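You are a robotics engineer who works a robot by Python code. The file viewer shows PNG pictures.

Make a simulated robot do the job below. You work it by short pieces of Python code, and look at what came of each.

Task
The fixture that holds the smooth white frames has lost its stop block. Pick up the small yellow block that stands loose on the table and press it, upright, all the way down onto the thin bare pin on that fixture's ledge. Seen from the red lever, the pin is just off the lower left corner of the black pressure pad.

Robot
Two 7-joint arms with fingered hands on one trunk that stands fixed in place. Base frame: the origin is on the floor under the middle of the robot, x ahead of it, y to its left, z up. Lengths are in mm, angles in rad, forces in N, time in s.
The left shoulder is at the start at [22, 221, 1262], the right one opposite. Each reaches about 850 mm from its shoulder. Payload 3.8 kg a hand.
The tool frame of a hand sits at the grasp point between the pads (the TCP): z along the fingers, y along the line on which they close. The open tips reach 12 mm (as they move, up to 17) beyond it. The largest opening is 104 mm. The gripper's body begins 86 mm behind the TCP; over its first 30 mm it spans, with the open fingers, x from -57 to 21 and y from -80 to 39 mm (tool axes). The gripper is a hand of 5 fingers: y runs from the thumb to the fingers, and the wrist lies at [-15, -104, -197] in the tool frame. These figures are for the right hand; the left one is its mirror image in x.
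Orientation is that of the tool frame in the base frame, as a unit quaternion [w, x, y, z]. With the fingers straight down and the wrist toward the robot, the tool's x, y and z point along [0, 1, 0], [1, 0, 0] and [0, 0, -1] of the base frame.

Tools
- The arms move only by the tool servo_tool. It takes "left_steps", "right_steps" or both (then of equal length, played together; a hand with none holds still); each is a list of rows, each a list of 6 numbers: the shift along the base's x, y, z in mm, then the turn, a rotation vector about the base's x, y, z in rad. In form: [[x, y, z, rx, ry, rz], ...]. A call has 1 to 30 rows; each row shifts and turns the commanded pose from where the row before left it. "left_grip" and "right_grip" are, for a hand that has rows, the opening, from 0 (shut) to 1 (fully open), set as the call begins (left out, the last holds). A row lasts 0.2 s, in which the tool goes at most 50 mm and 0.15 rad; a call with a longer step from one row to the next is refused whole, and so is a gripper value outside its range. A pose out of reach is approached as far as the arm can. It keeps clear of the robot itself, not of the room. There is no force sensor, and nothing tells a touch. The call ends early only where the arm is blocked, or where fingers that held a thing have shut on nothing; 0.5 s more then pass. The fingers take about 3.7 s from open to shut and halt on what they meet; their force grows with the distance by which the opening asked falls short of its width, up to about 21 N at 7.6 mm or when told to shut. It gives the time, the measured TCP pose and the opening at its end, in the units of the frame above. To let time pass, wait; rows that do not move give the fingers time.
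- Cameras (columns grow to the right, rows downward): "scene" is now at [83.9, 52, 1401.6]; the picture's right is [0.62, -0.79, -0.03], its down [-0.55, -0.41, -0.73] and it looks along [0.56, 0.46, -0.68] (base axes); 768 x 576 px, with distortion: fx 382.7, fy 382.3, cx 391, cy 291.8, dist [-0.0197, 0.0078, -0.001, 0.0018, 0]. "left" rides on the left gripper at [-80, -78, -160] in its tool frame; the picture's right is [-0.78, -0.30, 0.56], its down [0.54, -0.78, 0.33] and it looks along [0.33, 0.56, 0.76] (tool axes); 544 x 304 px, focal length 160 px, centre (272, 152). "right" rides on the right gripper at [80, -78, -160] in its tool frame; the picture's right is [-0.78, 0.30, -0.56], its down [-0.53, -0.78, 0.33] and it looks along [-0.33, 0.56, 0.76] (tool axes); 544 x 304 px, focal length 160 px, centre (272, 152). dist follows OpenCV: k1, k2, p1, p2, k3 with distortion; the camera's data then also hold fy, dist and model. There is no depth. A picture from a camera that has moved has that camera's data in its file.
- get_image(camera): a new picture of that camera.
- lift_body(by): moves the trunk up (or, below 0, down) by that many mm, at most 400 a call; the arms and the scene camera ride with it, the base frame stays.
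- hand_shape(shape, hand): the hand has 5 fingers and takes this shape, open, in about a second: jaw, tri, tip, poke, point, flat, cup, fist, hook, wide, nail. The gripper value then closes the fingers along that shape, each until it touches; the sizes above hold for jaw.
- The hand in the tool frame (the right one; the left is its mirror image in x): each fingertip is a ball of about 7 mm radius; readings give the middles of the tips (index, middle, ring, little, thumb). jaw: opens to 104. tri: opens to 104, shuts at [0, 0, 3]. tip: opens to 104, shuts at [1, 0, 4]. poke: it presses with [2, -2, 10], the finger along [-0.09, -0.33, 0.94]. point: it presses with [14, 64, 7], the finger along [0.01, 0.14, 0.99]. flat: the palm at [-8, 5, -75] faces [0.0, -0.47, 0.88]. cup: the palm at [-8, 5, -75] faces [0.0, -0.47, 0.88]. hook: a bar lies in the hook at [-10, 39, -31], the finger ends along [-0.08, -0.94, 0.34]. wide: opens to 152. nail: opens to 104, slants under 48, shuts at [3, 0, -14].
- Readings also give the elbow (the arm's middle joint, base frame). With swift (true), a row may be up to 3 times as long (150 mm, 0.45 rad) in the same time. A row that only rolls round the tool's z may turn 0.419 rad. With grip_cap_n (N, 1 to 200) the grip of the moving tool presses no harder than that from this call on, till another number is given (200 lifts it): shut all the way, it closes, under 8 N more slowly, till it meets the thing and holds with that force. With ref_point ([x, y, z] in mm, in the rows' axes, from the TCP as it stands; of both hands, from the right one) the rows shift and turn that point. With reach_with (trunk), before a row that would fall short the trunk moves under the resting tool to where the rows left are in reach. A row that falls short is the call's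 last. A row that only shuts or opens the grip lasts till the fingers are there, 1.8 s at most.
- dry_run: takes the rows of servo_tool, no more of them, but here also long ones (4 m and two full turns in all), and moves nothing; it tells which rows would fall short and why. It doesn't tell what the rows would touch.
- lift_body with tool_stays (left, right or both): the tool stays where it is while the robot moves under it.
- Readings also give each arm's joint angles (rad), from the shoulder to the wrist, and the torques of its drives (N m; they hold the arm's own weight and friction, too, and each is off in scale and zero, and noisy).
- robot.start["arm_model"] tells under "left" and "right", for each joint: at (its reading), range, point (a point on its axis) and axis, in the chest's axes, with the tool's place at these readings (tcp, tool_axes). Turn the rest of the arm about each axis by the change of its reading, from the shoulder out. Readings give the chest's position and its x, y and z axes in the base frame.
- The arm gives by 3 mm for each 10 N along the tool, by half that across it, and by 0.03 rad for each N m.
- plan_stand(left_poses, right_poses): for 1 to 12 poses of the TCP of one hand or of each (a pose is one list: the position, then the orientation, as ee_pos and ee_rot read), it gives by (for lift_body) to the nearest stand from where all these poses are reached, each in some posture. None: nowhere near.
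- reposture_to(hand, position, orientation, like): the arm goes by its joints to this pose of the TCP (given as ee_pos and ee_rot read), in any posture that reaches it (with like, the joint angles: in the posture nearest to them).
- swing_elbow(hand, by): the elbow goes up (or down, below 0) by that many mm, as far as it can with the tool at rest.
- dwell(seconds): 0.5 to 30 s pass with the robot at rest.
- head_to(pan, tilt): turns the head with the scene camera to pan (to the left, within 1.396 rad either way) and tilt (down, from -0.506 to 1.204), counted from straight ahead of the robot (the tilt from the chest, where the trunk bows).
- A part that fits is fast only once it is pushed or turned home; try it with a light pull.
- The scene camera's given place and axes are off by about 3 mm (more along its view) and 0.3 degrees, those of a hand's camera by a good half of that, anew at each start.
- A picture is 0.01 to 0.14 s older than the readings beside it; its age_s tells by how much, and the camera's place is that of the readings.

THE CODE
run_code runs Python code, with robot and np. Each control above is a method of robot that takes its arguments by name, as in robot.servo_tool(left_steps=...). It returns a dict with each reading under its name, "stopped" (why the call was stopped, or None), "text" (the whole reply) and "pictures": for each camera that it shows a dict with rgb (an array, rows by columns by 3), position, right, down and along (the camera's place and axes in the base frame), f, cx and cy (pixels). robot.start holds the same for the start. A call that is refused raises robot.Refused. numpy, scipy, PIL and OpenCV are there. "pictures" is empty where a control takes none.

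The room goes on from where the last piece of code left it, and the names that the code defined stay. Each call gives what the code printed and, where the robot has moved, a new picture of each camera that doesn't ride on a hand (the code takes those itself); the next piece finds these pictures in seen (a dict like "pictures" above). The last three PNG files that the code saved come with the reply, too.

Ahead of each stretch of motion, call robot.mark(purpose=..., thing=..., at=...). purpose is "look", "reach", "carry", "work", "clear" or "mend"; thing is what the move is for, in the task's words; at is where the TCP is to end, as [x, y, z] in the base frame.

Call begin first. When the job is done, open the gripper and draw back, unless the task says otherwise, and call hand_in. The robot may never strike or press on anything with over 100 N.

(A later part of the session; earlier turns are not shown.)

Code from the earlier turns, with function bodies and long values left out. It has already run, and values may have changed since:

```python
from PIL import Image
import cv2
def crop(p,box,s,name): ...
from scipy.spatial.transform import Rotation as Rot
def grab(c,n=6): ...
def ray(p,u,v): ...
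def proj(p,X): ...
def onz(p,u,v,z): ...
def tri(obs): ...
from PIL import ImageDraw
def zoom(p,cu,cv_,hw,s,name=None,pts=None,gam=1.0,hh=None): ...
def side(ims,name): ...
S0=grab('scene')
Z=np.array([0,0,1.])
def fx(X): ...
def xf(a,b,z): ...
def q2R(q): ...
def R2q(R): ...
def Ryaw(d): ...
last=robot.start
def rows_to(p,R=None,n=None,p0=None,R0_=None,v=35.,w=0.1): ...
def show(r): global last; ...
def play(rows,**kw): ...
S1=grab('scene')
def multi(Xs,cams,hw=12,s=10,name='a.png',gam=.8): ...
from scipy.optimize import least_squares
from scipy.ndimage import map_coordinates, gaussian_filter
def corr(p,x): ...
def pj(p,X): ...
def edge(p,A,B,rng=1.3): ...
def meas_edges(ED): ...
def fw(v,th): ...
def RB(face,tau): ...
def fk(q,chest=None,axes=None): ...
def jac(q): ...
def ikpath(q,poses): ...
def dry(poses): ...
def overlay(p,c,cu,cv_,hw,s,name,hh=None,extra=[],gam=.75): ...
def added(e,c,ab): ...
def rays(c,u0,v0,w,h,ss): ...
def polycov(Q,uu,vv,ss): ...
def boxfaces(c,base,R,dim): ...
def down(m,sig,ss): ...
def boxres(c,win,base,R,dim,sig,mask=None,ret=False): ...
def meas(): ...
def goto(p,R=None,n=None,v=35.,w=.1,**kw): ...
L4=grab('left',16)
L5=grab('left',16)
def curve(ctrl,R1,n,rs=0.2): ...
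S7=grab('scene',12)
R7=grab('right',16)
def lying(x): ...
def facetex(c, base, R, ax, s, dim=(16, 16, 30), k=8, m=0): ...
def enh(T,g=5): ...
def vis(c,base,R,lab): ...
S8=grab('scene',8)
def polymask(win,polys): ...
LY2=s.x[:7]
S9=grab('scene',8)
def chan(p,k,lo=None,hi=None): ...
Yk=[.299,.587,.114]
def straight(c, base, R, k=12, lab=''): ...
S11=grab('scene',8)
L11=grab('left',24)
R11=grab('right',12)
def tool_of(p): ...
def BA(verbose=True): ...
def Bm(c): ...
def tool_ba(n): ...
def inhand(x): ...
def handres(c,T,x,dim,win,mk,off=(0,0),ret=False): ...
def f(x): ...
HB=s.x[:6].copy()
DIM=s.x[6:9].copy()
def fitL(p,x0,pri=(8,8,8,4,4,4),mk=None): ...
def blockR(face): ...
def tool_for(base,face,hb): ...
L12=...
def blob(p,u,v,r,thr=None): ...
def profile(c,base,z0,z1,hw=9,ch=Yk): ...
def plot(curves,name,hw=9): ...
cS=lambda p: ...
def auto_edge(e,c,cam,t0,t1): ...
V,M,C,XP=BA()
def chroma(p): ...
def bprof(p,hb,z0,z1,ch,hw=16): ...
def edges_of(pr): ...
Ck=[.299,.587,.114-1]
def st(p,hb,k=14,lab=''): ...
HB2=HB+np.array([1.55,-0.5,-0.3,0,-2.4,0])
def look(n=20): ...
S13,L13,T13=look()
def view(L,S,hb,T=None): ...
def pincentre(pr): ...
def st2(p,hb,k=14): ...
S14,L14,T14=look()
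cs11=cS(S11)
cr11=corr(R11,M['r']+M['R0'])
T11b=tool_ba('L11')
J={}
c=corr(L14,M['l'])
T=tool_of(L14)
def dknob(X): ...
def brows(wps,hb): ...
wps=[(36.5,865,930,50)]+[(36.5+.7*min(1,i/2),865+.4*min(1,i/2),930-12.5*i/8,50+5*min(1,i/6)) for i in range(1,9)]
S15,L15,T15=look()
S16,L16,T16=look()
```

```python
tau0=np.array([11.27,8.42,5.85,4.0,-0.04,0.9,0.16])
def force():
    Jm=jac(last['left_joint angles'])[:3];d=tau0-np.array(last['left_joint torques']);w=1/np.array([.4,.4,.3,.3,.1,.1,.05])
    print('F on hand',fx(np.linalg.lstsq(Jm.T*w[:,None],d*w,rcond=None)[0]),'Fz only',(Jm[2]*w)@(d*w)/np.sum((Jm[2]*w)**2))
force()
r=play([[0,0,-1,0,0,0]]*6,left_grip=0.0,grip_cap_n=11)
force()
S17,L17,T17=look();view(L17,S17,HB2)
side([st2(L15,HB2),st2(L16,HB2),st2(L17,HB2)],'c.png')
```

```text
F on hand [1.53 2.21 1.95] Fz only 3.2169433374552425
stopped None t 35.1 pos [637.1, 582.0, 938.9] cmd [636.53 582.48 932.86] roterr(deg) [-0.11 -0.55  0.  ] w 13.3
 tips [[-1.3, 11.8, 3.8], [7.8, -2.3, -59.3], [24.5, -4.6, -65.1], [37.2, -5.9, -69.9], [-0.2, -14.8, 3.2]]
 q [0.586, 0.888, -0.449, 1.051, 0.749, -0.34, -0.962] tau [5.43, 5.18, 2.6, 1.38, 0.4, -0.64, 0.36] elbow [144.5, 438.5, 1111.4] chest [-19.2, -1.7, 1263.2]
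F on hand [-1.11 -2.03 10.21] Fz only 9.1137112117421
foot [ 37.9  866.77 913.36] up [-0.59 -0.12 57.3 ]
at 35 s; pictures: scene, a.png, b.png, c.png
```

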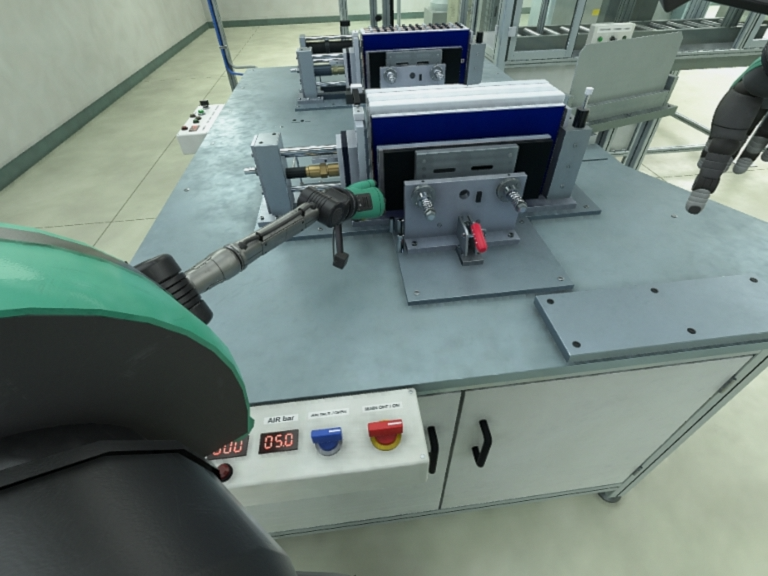

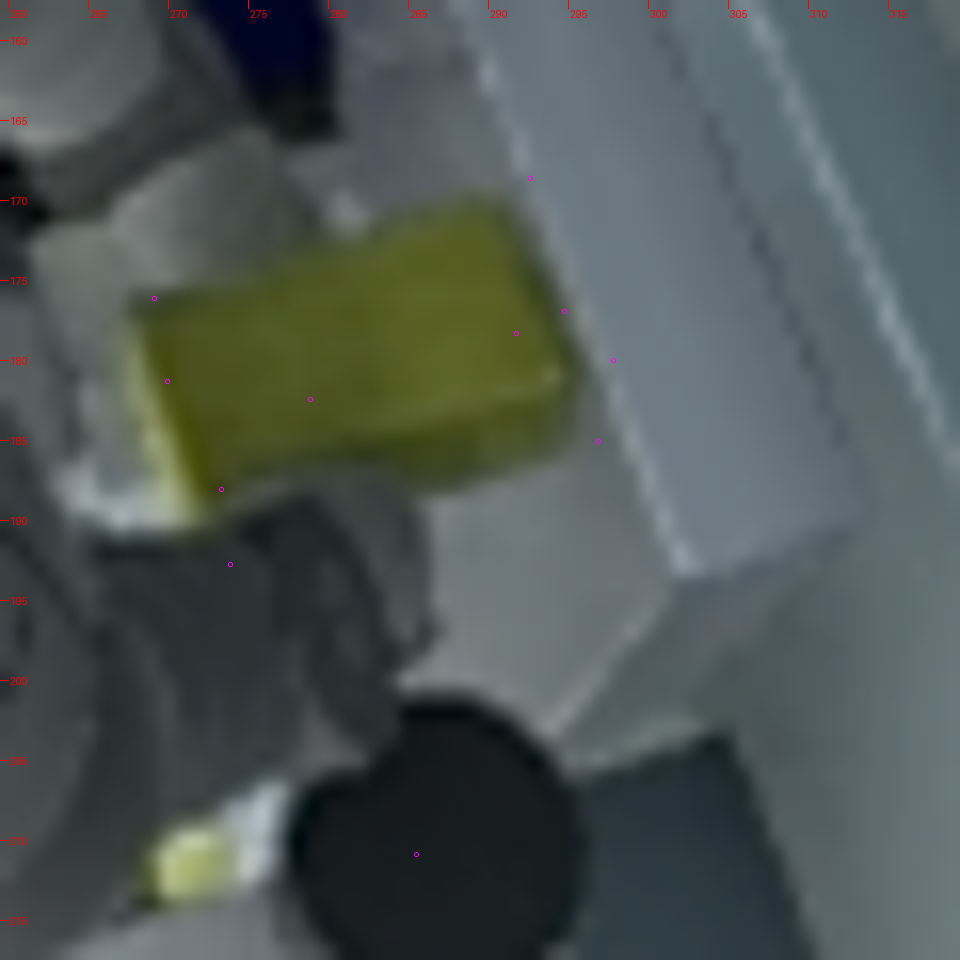

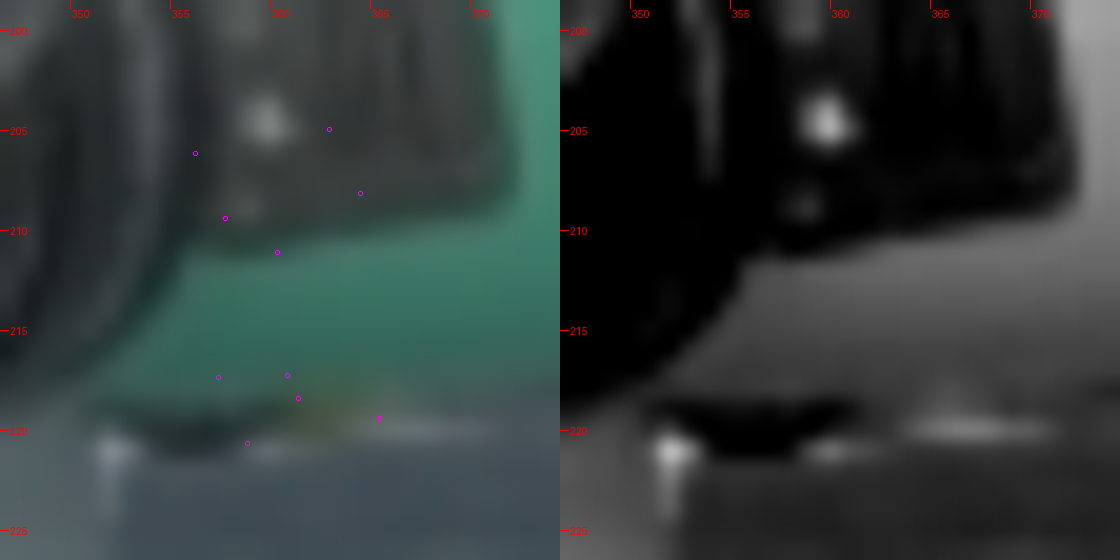

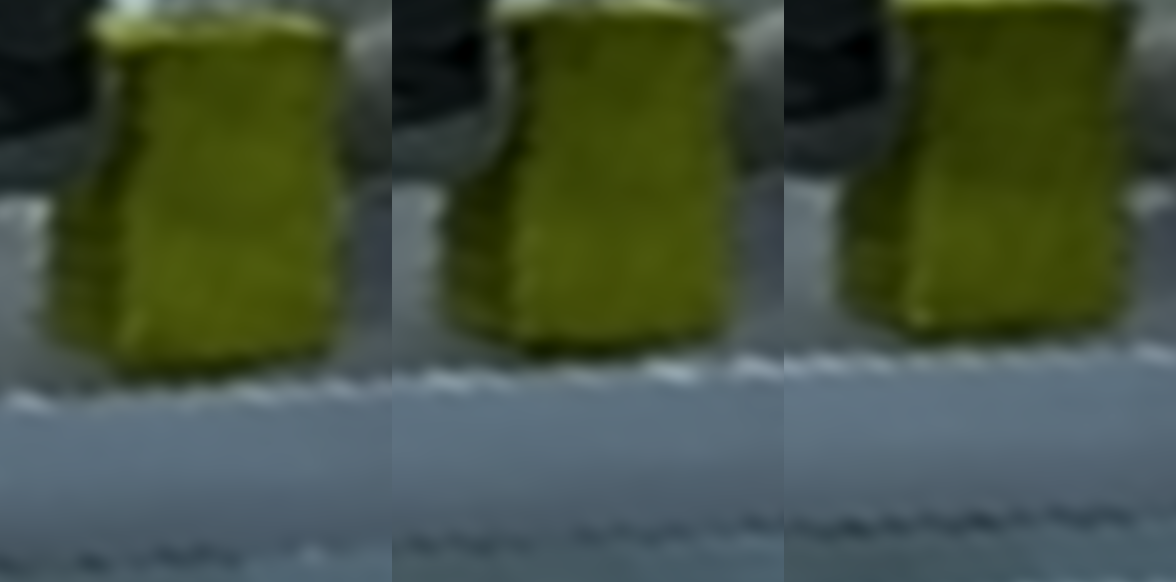

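```python
robot.mark(purpose='work',thing='small yellow block: light pull to check the fit',at=[637,582,945])
r=play([[0,0,z,0,0,0] for z in (3,3,3,1.5,1,1)],left_grip=0.0,grip_cap_n=5)
force()
S18,L18,T18=look();view(L18,S18,HB2)
side([st2(L15,HB2),st2(L17,HB2),st2(L18,HB2)],'c.png')
```

```text
stopped None t 36.5 pos [637.3, 582.3, 944.8] cmd [636.53 582.48 945.36] roterr(deg) [-0.11  0.13 -0.04] w 12.2
 tips [[-0.9, 12.9, 4.8], [8.3, -2.8, -55.6], [25.0, -5.5, -61.6], [35.6, -7.2, -67.9], [-1.5, -15.3, 3.2]]
 q [0.588, 0.902, -0.445, 1.075, 0.75, -0.368, -0.955] tau [11.85, 9.45, 5.97, 4.09, 0.09, 1.0, 0.1] elbow [144.3, 441.0, 1111.4] chest [-17.5, 0.5, 1263.8]
F on hand [ 0.94  1.41 -1.56] Fz only -0.7598789491106799
foot [ 37.62 865.75 919.68] up [-0.39  0.25 57.3 ]
at 37 s; pictures: scene, a.png, b.png, c.png
```

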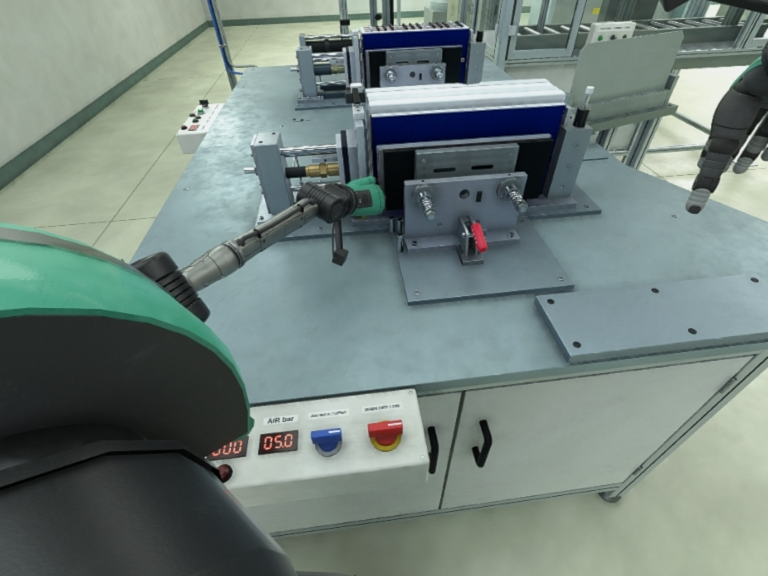

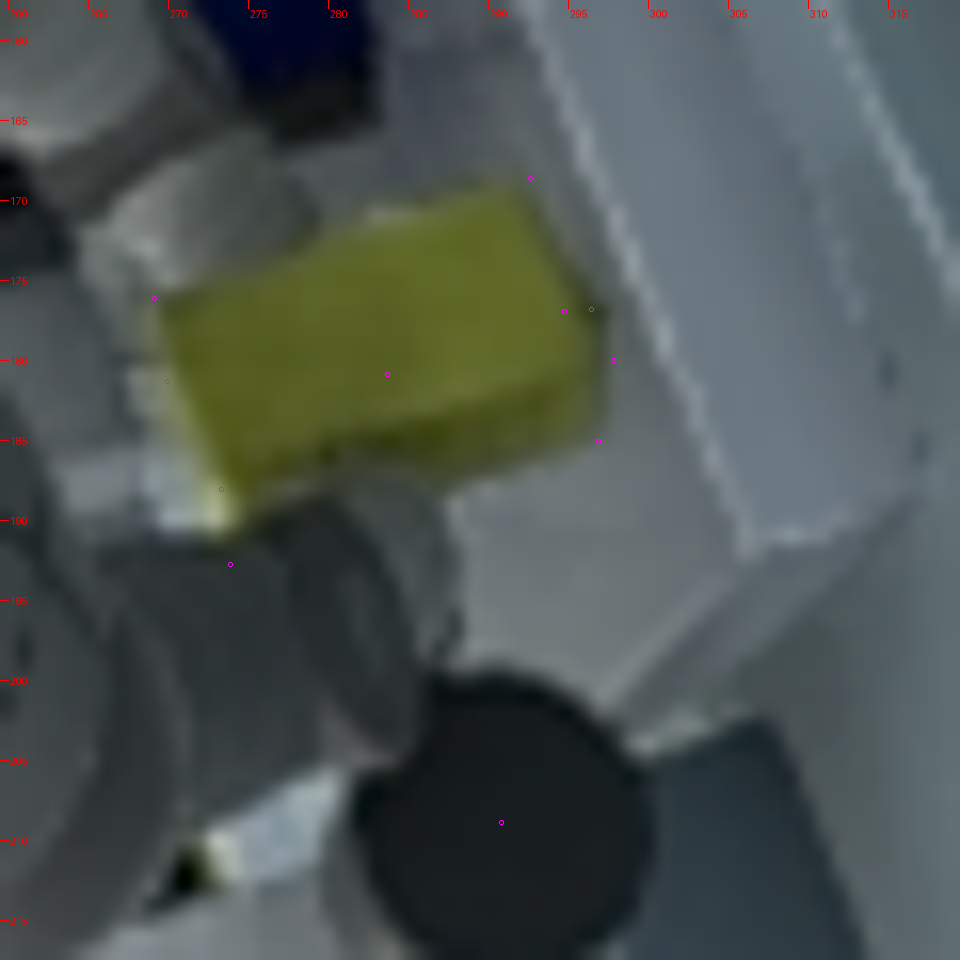

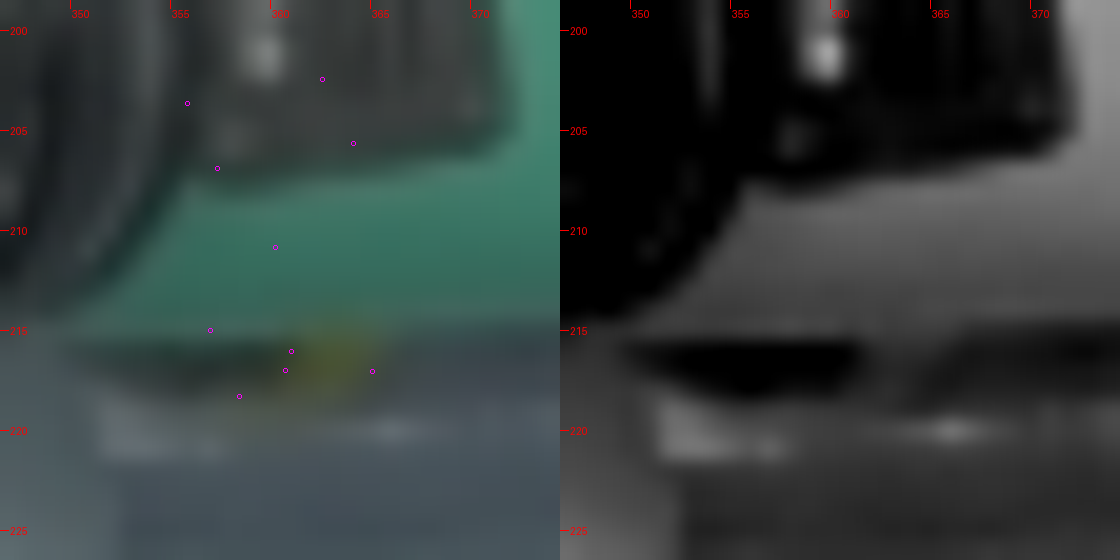

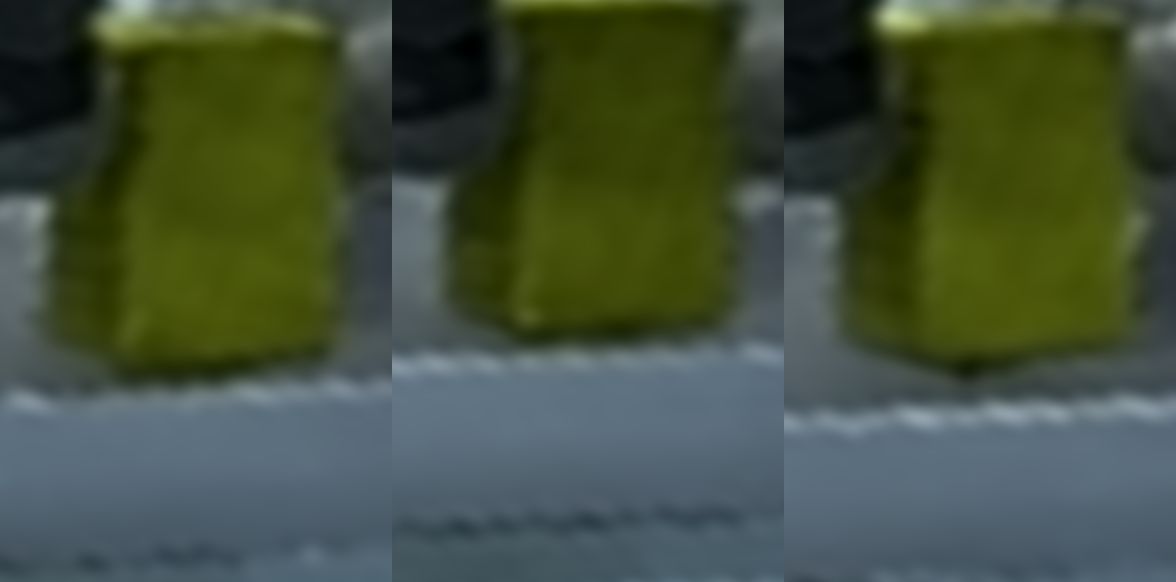

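```python
def endtex(c,ctr,R,sgn,k=12):
    xs=np.arange(-10,10,1/k);X=ctr+xs[None,:,None]*R[:,0]*sgn-xs[:,None,None]*R[:,1];q=pj(c,X)
    return map_coordinates(c['f32']@np.array(Yk),[q[...,1],q[...,0]],order=3)
bt,Rt=inhand(HB);bw11=T11b[0]+T11b[1].apply(bt);Rw11=T11b[1].as_matrix()@Rt
Rb0=blockR(35.1);top0=XP['hole'];b0=top0-30*Z
side([enh(endtex(cS(S0),top0,Rb0,1),1.5),enh(endtex(C['L1'],top0,Rb0,1),1.5),enh(endtex(C['L1'],top0,Rb0,1),6),enh(endtex(cs11,bw11,Rw11,-1),1.5),enh(endtex(cs11,bw11,Rw11,-1),4)],'a.png')
def faces(c,b,R,lab,g=4,thr=.25):
    out=[]
    for ax,s,nm in ((0,-1,'left'),(1,-1,'front'),(0,1,'right'),(1,1,'back')):
        d=c['position']-b;d/=np.linalg.norm(d)
        if d@(s*R[:,ax])>thr:
            im=enh(facetex(c,b,R,ax,s,m=1,k=7),g);ImageDraw.Draw(im).text((2,2),f'{lab} {nm}',fill='red');out.append(im)
    return out
def held(p,hb):
    T=tool_of(p);bt,Rt=inhand(hb);return corr(p,M['l']),T[0]+T[1].apply(bt),T[1].as_matrix()@Rt
c4=corr(L4,M['l'])
side(faces(C['L3'],b0,Rb0,'L3')+faces(c4,b0,Rb0,'L4')+faces(C['L1'],b0,Rb0,'L1')+faces(cS(S0),b0,Rb0,'S0'),'b.png')
side(faces(*held(L11,HB),'L11')+faces(*held(L12,HB2),'L12')+faces(*held(L13,HB2),'L13')+faces(*held(L14,HB2),'L14')+faces(cs11,bw11,Rw11,'S11')[:1],'c.png')
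```

```text
at 37 s; pictures: a.png, b.png, c.png
```

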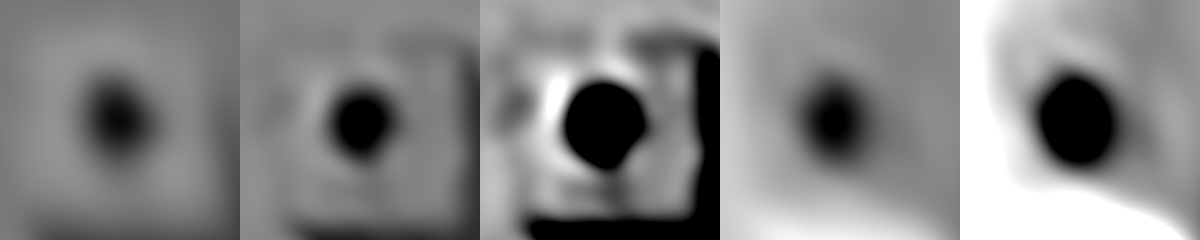

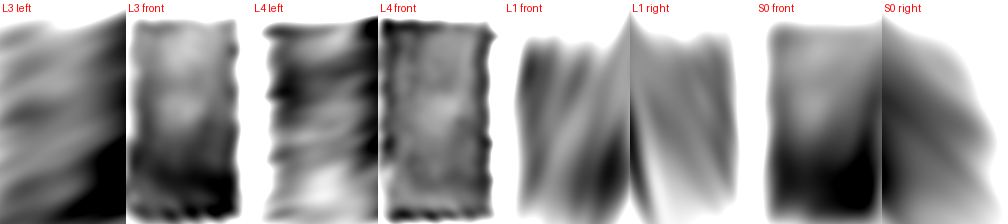

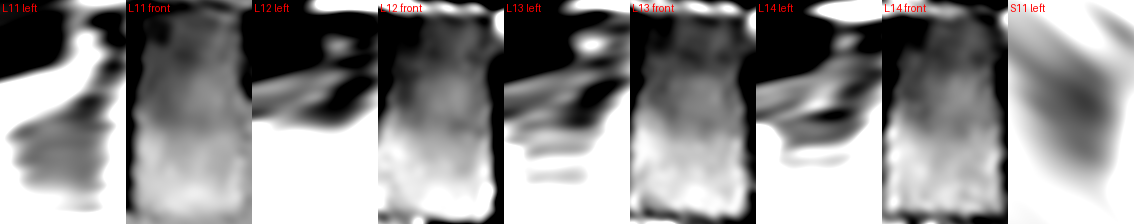

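```python
robot.mark(purpose='work',thing='small yellow block onto the thin bare pin',at=[637,582,938])
r=play([[0,0,-z,0,0,0] for z in (1.5,2,2,2,2,2,2,2,2,1.5)],left_grip=0.0,grip_cap_n=15)
force()
S19,L19,T19=look();view(L19,S19,HB2)
def st3(p,hb,k=14):
    c,b,Rw=held(p,hb);return straight(c,b-2*Rw[:,2],Rw,k)
side([st3(L17,HB2),st3(L18,HB2),st3(L19,HB2)],'c.png')
```

```text
stopped None t 38.9 pos [637.1, 582.4, 937.0] cmd [636.53 582.48 926.36] roterr(deg) [ 0.47 -0.89  0.09] w 10.8
 tips [[-3.4, 11.6, 4.3], [8.2, -1.7, -58.2], [26.0, -4.5, -65.9], [36.7, -5.3, -70.1], [2.4, -14.2, 3.6]]
 q [0.581, 0.88, -0.443, 1.044, 0.728, -0.326, -0.955] tau [2.85, 4.19, 0.9, 0.65, 0.61, -1.61, 0.51] elbow [148.9, 436.5, 1106.1] chest [-19.2, -1.1, 1262.9]
F on hand [ 0.82  3.13 12.19] Fz only 13.649780187935503
foot [ 38.25 867.75 910.53] up [-0.61 -0.64 57.29]
at 39 s; pictures: scene, a.png, b.png, c.png
```

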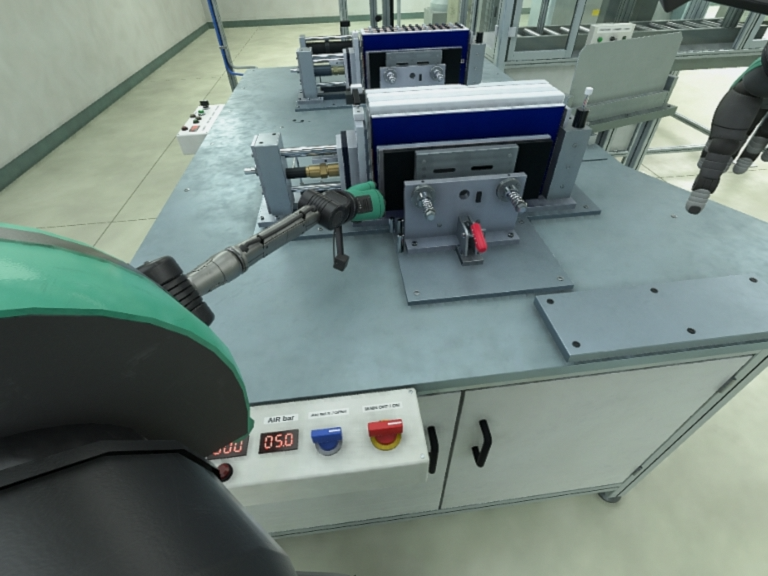

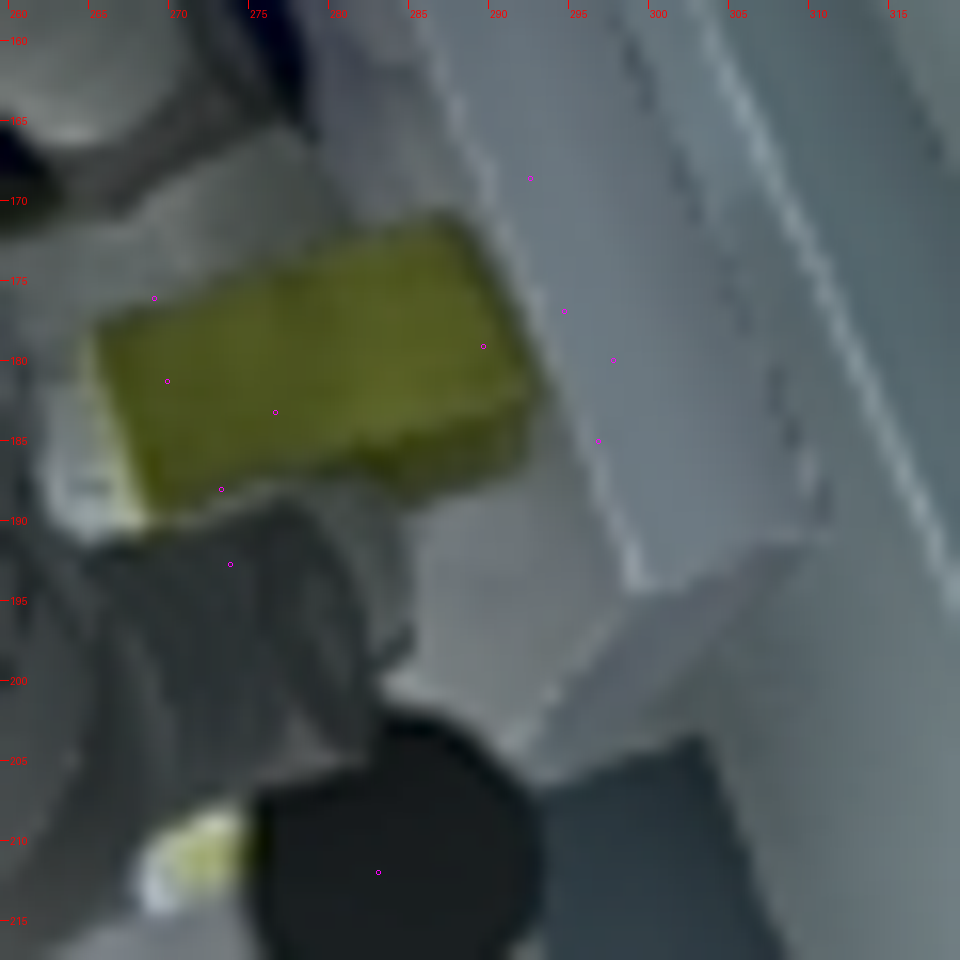

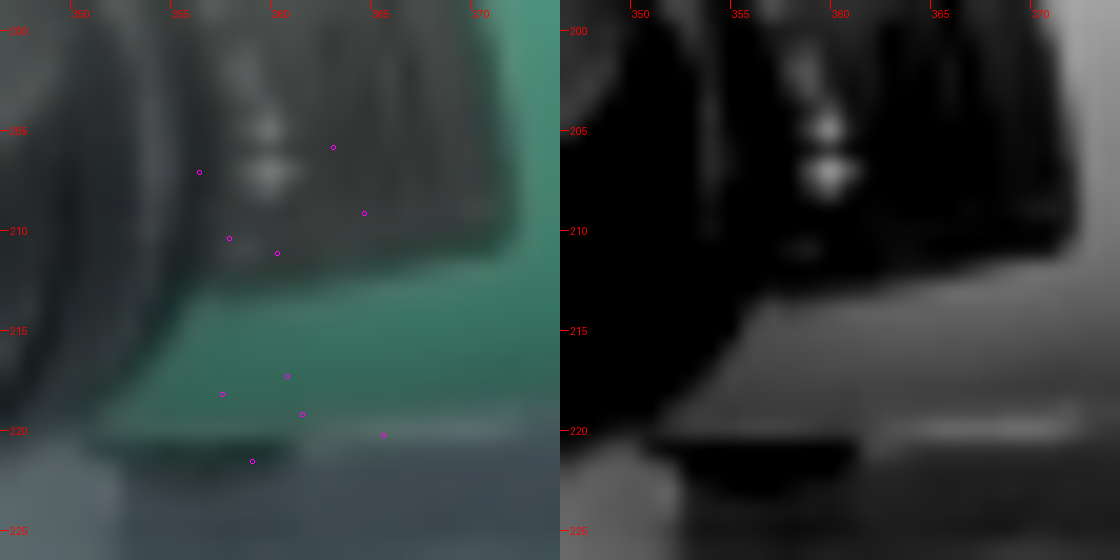

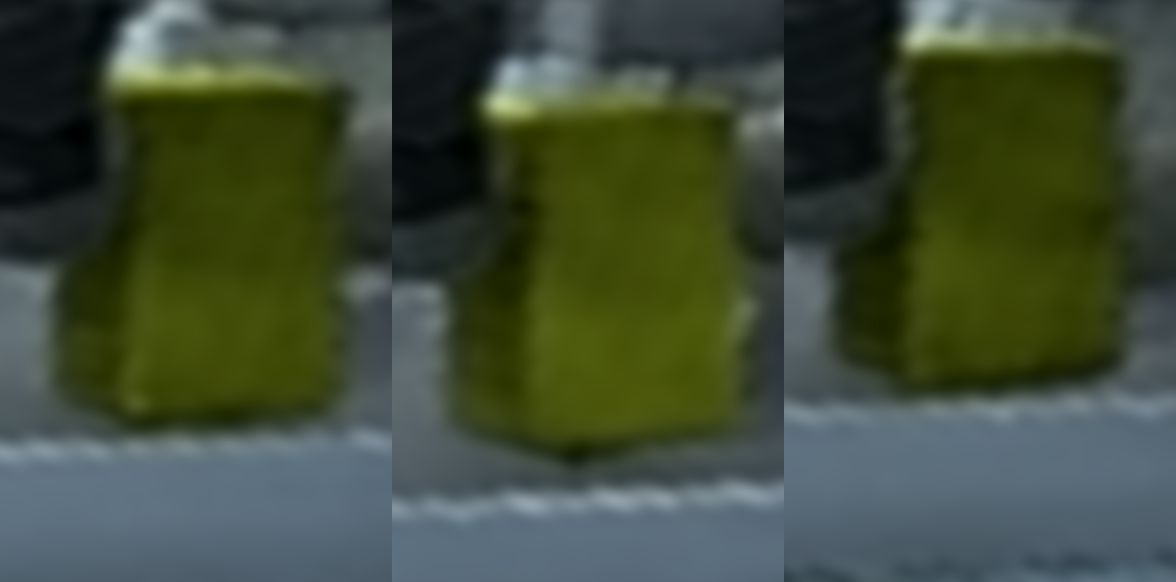

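```python
def ftex(c,b,R,ax,s,k=4,mx=6.0,z0=2.5,z1=27.5):
    n=s*R[:,ax];up=R[:,2];rt=np.cross(up,n);xs=np.arange(-mx,mx+1e-6,1/k);zs=np.arange(z1,z0-1e-6,-1/k)
    q=pj(c,b+n*7.7+xs[None,:,None]*rt+zs[:,None,None]*up)
    return np.log(map_coordinates(c['f32']@np.array(Yk),[q[...,1],q[...,0]],order=3))
def hp(T,deg=3):
    y,x=np.meshgrid(np.linspace(-1,1,T.shape[0]),np.linspace(-1,1,T.shape[1]),indexing='ij')
    A=np.stack([y**i for i in range(deg+1)]+[x,x*y],-1).reshape(-1,deg+3);return gaussian_filter(T-(A@np.linalg.lstsq(A,T.ravel(),rcond=None)[0]).reshape(T.shape),2.5)
def align(c,b,R,mask=None):
    Q=np.concatenate(boxfaces(c,b,R,DIM));u0,v0=(Q.min(0)-3).astype(int);w,h=(Q.max(0)+4).astype(int)-[u0,v0];win=(u0,v0,w,h)
    mk=None if mask is None else polymask(win,mask)
    def g(x):
        R2=Rot.from_rotvec(np.radians(x[2])*c['along']).as_matrix()@R;return b+15*R[:,2]-15*R2[:,2]+x[0]*c['right']+x[1]*c['down'],R2
    def f(x):
        r=boxres(c,win,*g(x),[15.8,15.6,30],(.5,1.),mk);n=len(r)//2;return np.r_[r[:n]*.3,r[n:]]
    s=least_squares(f,np.zeros(3)+.01,jac='3-point',diff_step=None);return (c,)+g(s.x)
th_=[[(262,188.5),(275,188.5),(279,186),(285,186),(289,191),(290,200),(262,200)]]
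bl,Rl=lying(LY2);Rl=Rl@np.diag([-1,-1,1.])
VO={'S0':align(cS(S0),b0,Rb0),'L3':align(C['L3'],b0,Rb0),'L4':align(c4,b0,Rb0),'L5':align(corr(L5,M['l']),b0,Rb0,th_)}
VN={'S7':align(cS(S7),bl,Rl),'R7':align(corr(R7,M['r']),bl,Rl),'L8':align(C['L8'],bl,Rl,[[(266,195),(275,195),(281,191),(288,191),(292,197),(292,205),(266,205)]]),'L9':align(C['L9'],bl,Rl),'L11':align(*held(L11,HB),th_),'L12':align(*held(L12,HB2),th_),'L13':align(*held(L13,HB2),th_),'L14':align(*held(L14,HB2),th_),'L15':align(*held(L15,HB2),th_)}
TO={k:hp(ftex(*v,1,-1)) for k,v in VO.items()};TN={k:hp(ftex(*v,1,-1)) for k,v in VN.items()}
def sh(T,lab):
    im=Image.fromarray(np.uint8(np.clip(128+T/T.std()*45,0,255))).convert('RGB');im=im.resize((int(im.width*2.6),int(im.height*2.6)),Image.BICUBIC);ImageDraw.Draw(im).text((2,2),f'{lab} {T.std()*100:.1f}',fill='red');return im
side([sh(T,k) for k,T in TO.items()],'a.png');side([sh(T,k) for k,T in TN.items()],'b.png')
A=np.mean(list(TO.values()),0);B=np.mean(list(TN.values()),0)
print([np.corrcoef(A.ravel(),x.ravel())[0,1] for x in (B,B[:,::-1],B[::-1],B[::-1,::-1])])
side([straight(*v,9,k) for k,v in VO.items()]+[straight(*align(C['L1'],b0,Rb0),9,'L1')],'c.png')
```

```text
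[np.float64(-0.1069270717798211), np.float64(-0.06893765243949106), np.float64(-0.1211533552274529), np.float64(-0.1532703212277992)]
at 39 s; pictures: a.png, b.png, c.png
```

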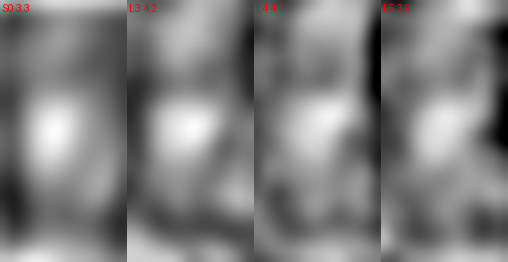

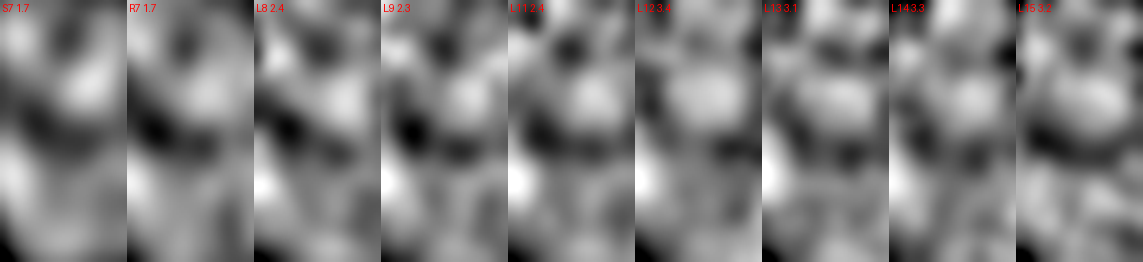

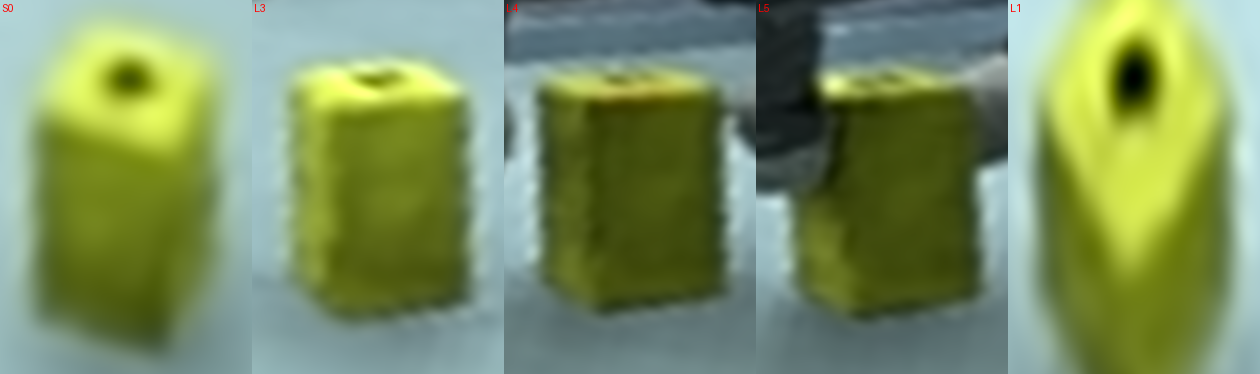

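```python
VO['L1']=align(C['L1'],b0,Rb0);VO['S1']=align(cS(S1),b0,Rb0)
VN['S8']=align(cS(S8),bl,Rl);VN['S9']=align(cS(S9),bl,Rl)
def fullmap(Vs,keys):
    return np.mean([hp(ftex(*Vs[k],1,-1),3) for k in keys],0)
TA=fullmap(VO,['S0','L3','L4','L5']);TB=fullmap(VN,['S7','R7','L8','L9','L11'])
def pix_on_face(c,b,R,ax,s,marg=1.0):
    n=s*R[:,ax];up=R[:,2];rt=np.cross(up,n);o=b+n*7.8
    Q=pj(c,np.array([o+x*rt+z*up for x,z in ((-7.9,0),(7.9,0),(7.9,30),(-7.9,30))])).astype(np.float32);out=[]
    for v in range(int(Q[:,1].min()),int(Q[:,1].max())+2):
        for u in range(int(Q[:,0].min()),int(Q[:,0].max())+2):
            if cv2.pointPolygonTest(Q,(u,v),True)>marg:
                l=[]
                for du,dv in ((0,0),(.5,0),(-.5,0),(0,.5),(0,-.5)):
                    p,d=ray(c,u+du,v+dv);X=p+d*((o-p)@n)/(d@n)-o;l.append((X@rt,X@up))
                out.append((np.array(l),np.log(c['f32'][v,u]@np.array(Yk))))
    return np.array([o_[0] for o_ in out]),np.array([o_[1] for o_ in out])
def test(v,ax,s,T,lab,marg=1.0):
    xz,y=pix_on_face(*v,ax,s,marg)
    if len(y)<9: print(lab,'few',len(y));return
    x,z=xz[:,0,0]/8,xz[:,0,1]/15-1
    A=np.stack([x*0+1,x,z,z*z]+([x*x,z**3,x*z] if len(y)>30 else []),1);pr=lambda t:t-A@np.linalg.lstsq(A,t,rcond=None)[0];o=[]
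    for fl in (1,-1):
        X_,Z_=xz[...,0]*fl,15+(xz[...,1]-15)*fl
        t=map_coordinates(T,[(27.5-Z_)*4,(X_+6)*4],order=1,mode='nearest').mean(1);o.append(round(np.corrcoef(pr(t),pr(y))[0,1],2))
    print(lab,len(y),'same way / flipped',o,'sd',round(pr(y).std()*100,1))
for k in ('L9','S7','S8','S9'): test(VN[k],0,-1,TA,k+' left = old front')
test(VN['R7'],0,1,TA,'R7 right = old front',.6)
for k in ('L1',): test(VO[k],0,1,TB,k+' old right = new front')
for k in ('L3','L4'): test(VO[k],0,-1,TB,k+' old left = new front')
test(VO['L1'],1,-1,TA,'control L1 front',.8)
side([sh(TA,'old front'),sh(TB,'new front')]+[sh(hp(ftex(*VN[k],0,-1,mx=4)),k+' left') for k in ('L9','S7','S8','S9')]+[sh(hp(ftex(*VO[k],0,-1,mx=4)),k+' oleft') for k in ('L3','L4')]+[sh(hp(ftex(*VO['L1'],0,1,z0=6,z1=24),2),'L1 oright')],'a.png')
```

```text
L9 left = old front 64 same way / flipped [np.float64(0.41), np.float64(0.05)] sd 6.8
S7 left = old front 14 same way / flipped [np.float64(0.11), np.float64(0.18)] sd 2.6
S8 left = old front 12 same way / flipped [np.float64(-0.19), np.float64(-0.34)] sd 2.5
S9 left = old front 13 same way / flipped [np.float64(-0.26), np.float64(-0.29)] sd 2.7
R7 right = old front 17 same way / flipped [np.float64(0.17), np.float64(-0.0)] sd 10.0
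L1 old right = new front 20 same way / flipped [np.float64(0.45), np.float64(-0.1)] sd 2.2
L3 old left = new front 19 same way / flipped [np.float64(0.19), np.float64(0.29)] sd 3.8
L4 old left = new front 67 same way / flipped [np.float64(-0.01), np.float64(-0.09)] sd 5.1
control L1 front 22 same way / flipped [np.float64(0.4), np.float64(0.3)] sd 6.3
at 39 s; pictures: a.png
```

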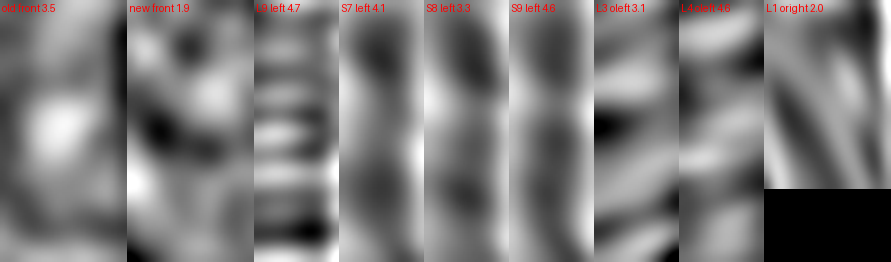

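```python
robot.mark(purpose='work',thing='small yellow block: light pull to check the fit',at=[637,582,944])
r=play([[0,0,z,0,0,0] for z in (4,4,4,2.5,1.5,1,.6)],left_grip=0.0,grip_cap_n=5)
force()
S20,L20,T20=look();view(L20,S20,HB2)
side([st3(L15,HB2),st3(L18,HB2),st3(L20,HB2)],'c.png')
```

```text
stopped None t 40.5 pos [636.8, 582.5, 944.1] cmd [636.53 582.48 943.96] roterr(deg) [0.14 0.09 0.08] w 11.7
 tips [[0.4, 12.6, 5.4], [9.5, -3.4, -55.5], [25.3, -6.4, -61.3], [36.1, -7.4, -67.6], [-1.3, -14.4, 3.5]]
 q [0.585, 0.899, -0.443, 1.073, 0.737, -0.367, -0.946] tau [12.76, 9.78, 6.27, 4.29, -0.02, 1.05, 0.1] elbow [144.3, 442.8, 1113.8] chest [-17.5, 1.0, 1263.4]
F on hand [ 1.46  2.19 -2.84] Fz only -1.5883869198062912
foot [ 38.49 868.1  918.84] up [-0.17  0.26 57.3 ]
at 41 s; pictures: scene, a.png, b.png, c.png
```

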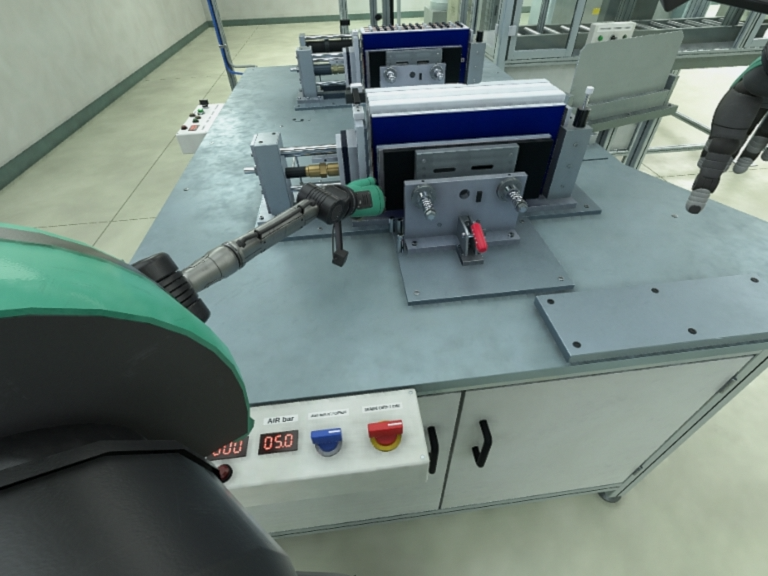

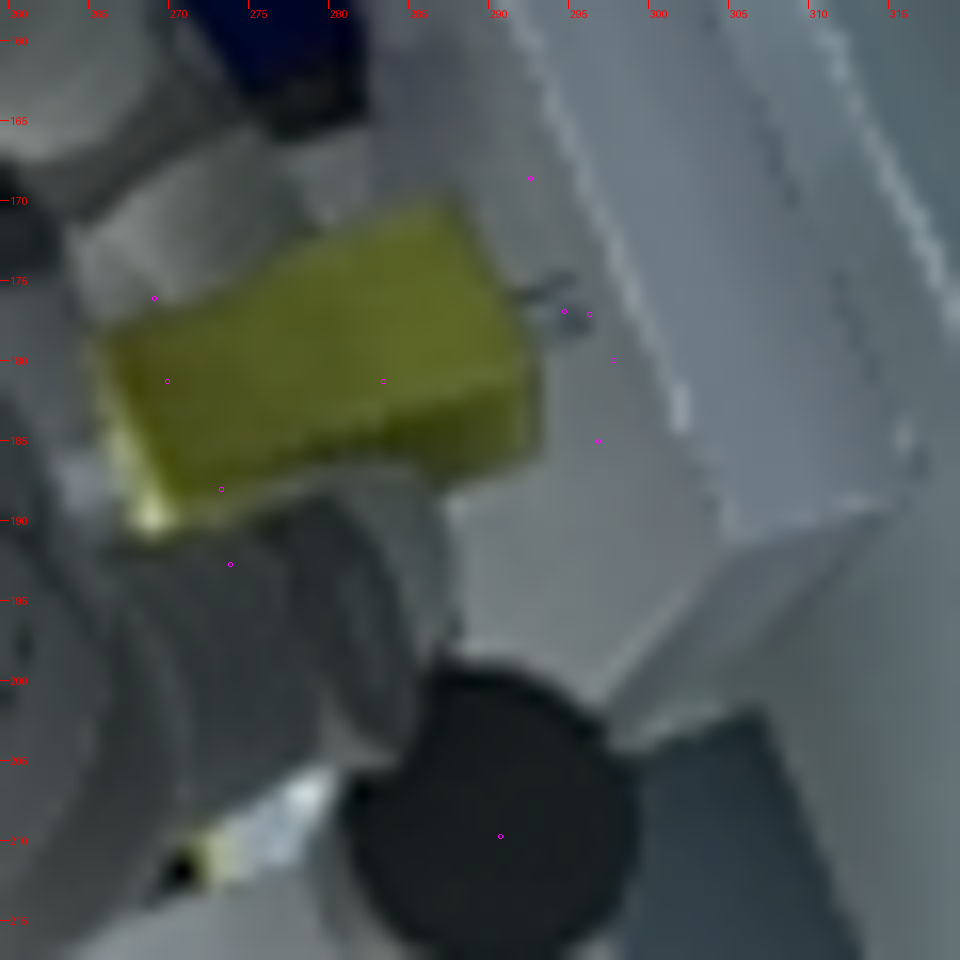

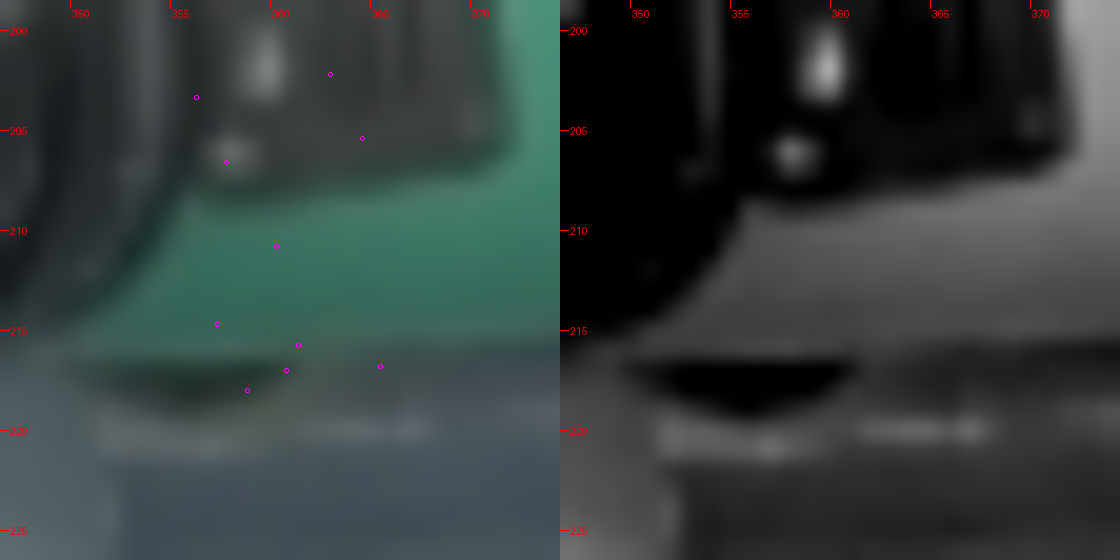

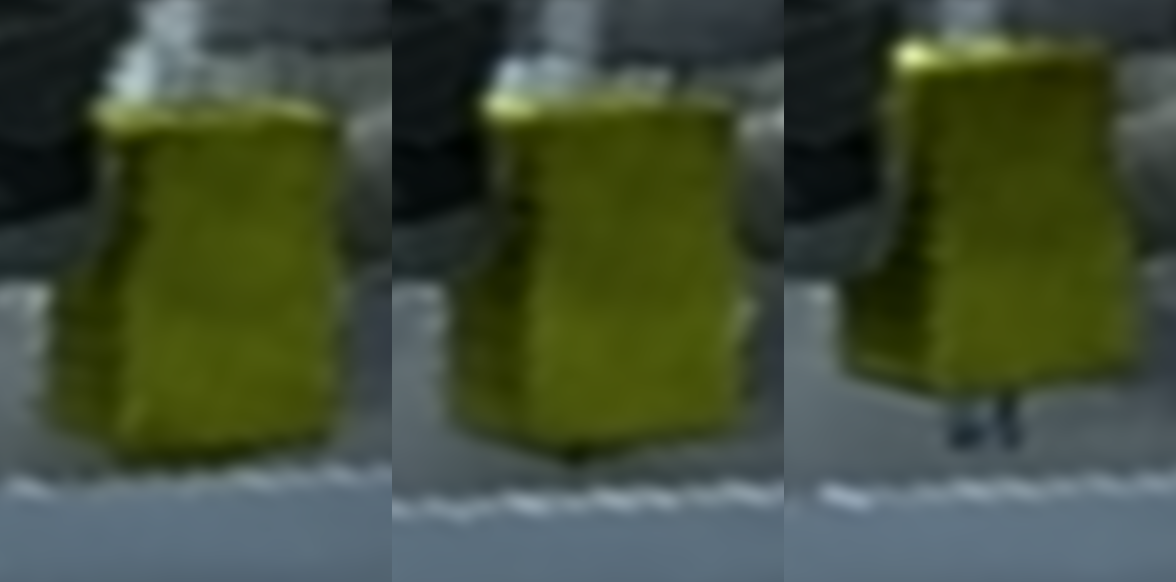

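```python
robot.mark(purpose='mend',thing='small yellow block: lift clear of the pin',at=[636,583,958])
wps=[(37,865,918+14.5*i/6,55-9*max(0,i-1)/5) for i in range(7)]
r=play(brows(wps,HB2))
force()
S21,L21,T21=look();view(L21,S21,HB2)
side([st2(L13,HB2),st3(L21,HB2),st2(L21,HB2)],'c.png')
for z in ((6,9),(9,13),(28,33)): print(z,'Y',edges_of(bprof(L21,HB2,*z,Yk)),'C',edges_of(bprof(L21,HB2,*z,Ck)))
for z in ((-6,-1),(-12,-6)): print('pin',z,pincentre(bprof(L21,HB2,*z,Yk)))
```

```text
stopped None t 42.2 pos [636.9, 583.3, 957.7] cmd [635.98 582.73 958.46] roterr(deg) [0.16 0.01 0.1 ] w 11.7
 tips [[0.4, 12.6, 5.4], [8.9, -3.7, -54.1], [25.3, -6.4, -61.3], [37.7, -7.2, -66.3], [-1.2, -16.4, 3.4]]
 q [0.648, 1.012, -0.595, 1.052, 1.384, -0.314, -1.492] tau [12.57, 8.88, 6.8, 2.79, 0.28, 0.95, 0.01] elbow [142.0, 459.2, 1136.5] chest [-17.5, 1.0, 1263.3]
F on hand [ 0.66 -0.95 -0.65] Fz only -1.053073134176598
foot [ 38.54 867.44 931.09] up [-0.22  0.06 57.3 ]
(6, 9) Y ([-10.3, 11.8], np.float64(0.75)) C ([-9.7, 11.6], np.float64(0.95))
(9, 13) Y ([-10.4, 11.8], np.float64(0.7)) C ([-10.1, 12.2], np.float64(1.05))
(28, 33) Y ([-7.5, 9.6], np.float64(1.05)) C ([-7.5, 9.1], np.float64(0.8))
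pin (-6, -1) [-0.1  -2.5   2.8   0.15]
pin (-12, -6) [-0.4 -2.6  2.2 -0.2]
at 42 s; pictures: scene, a.png, b.png, c.png
```

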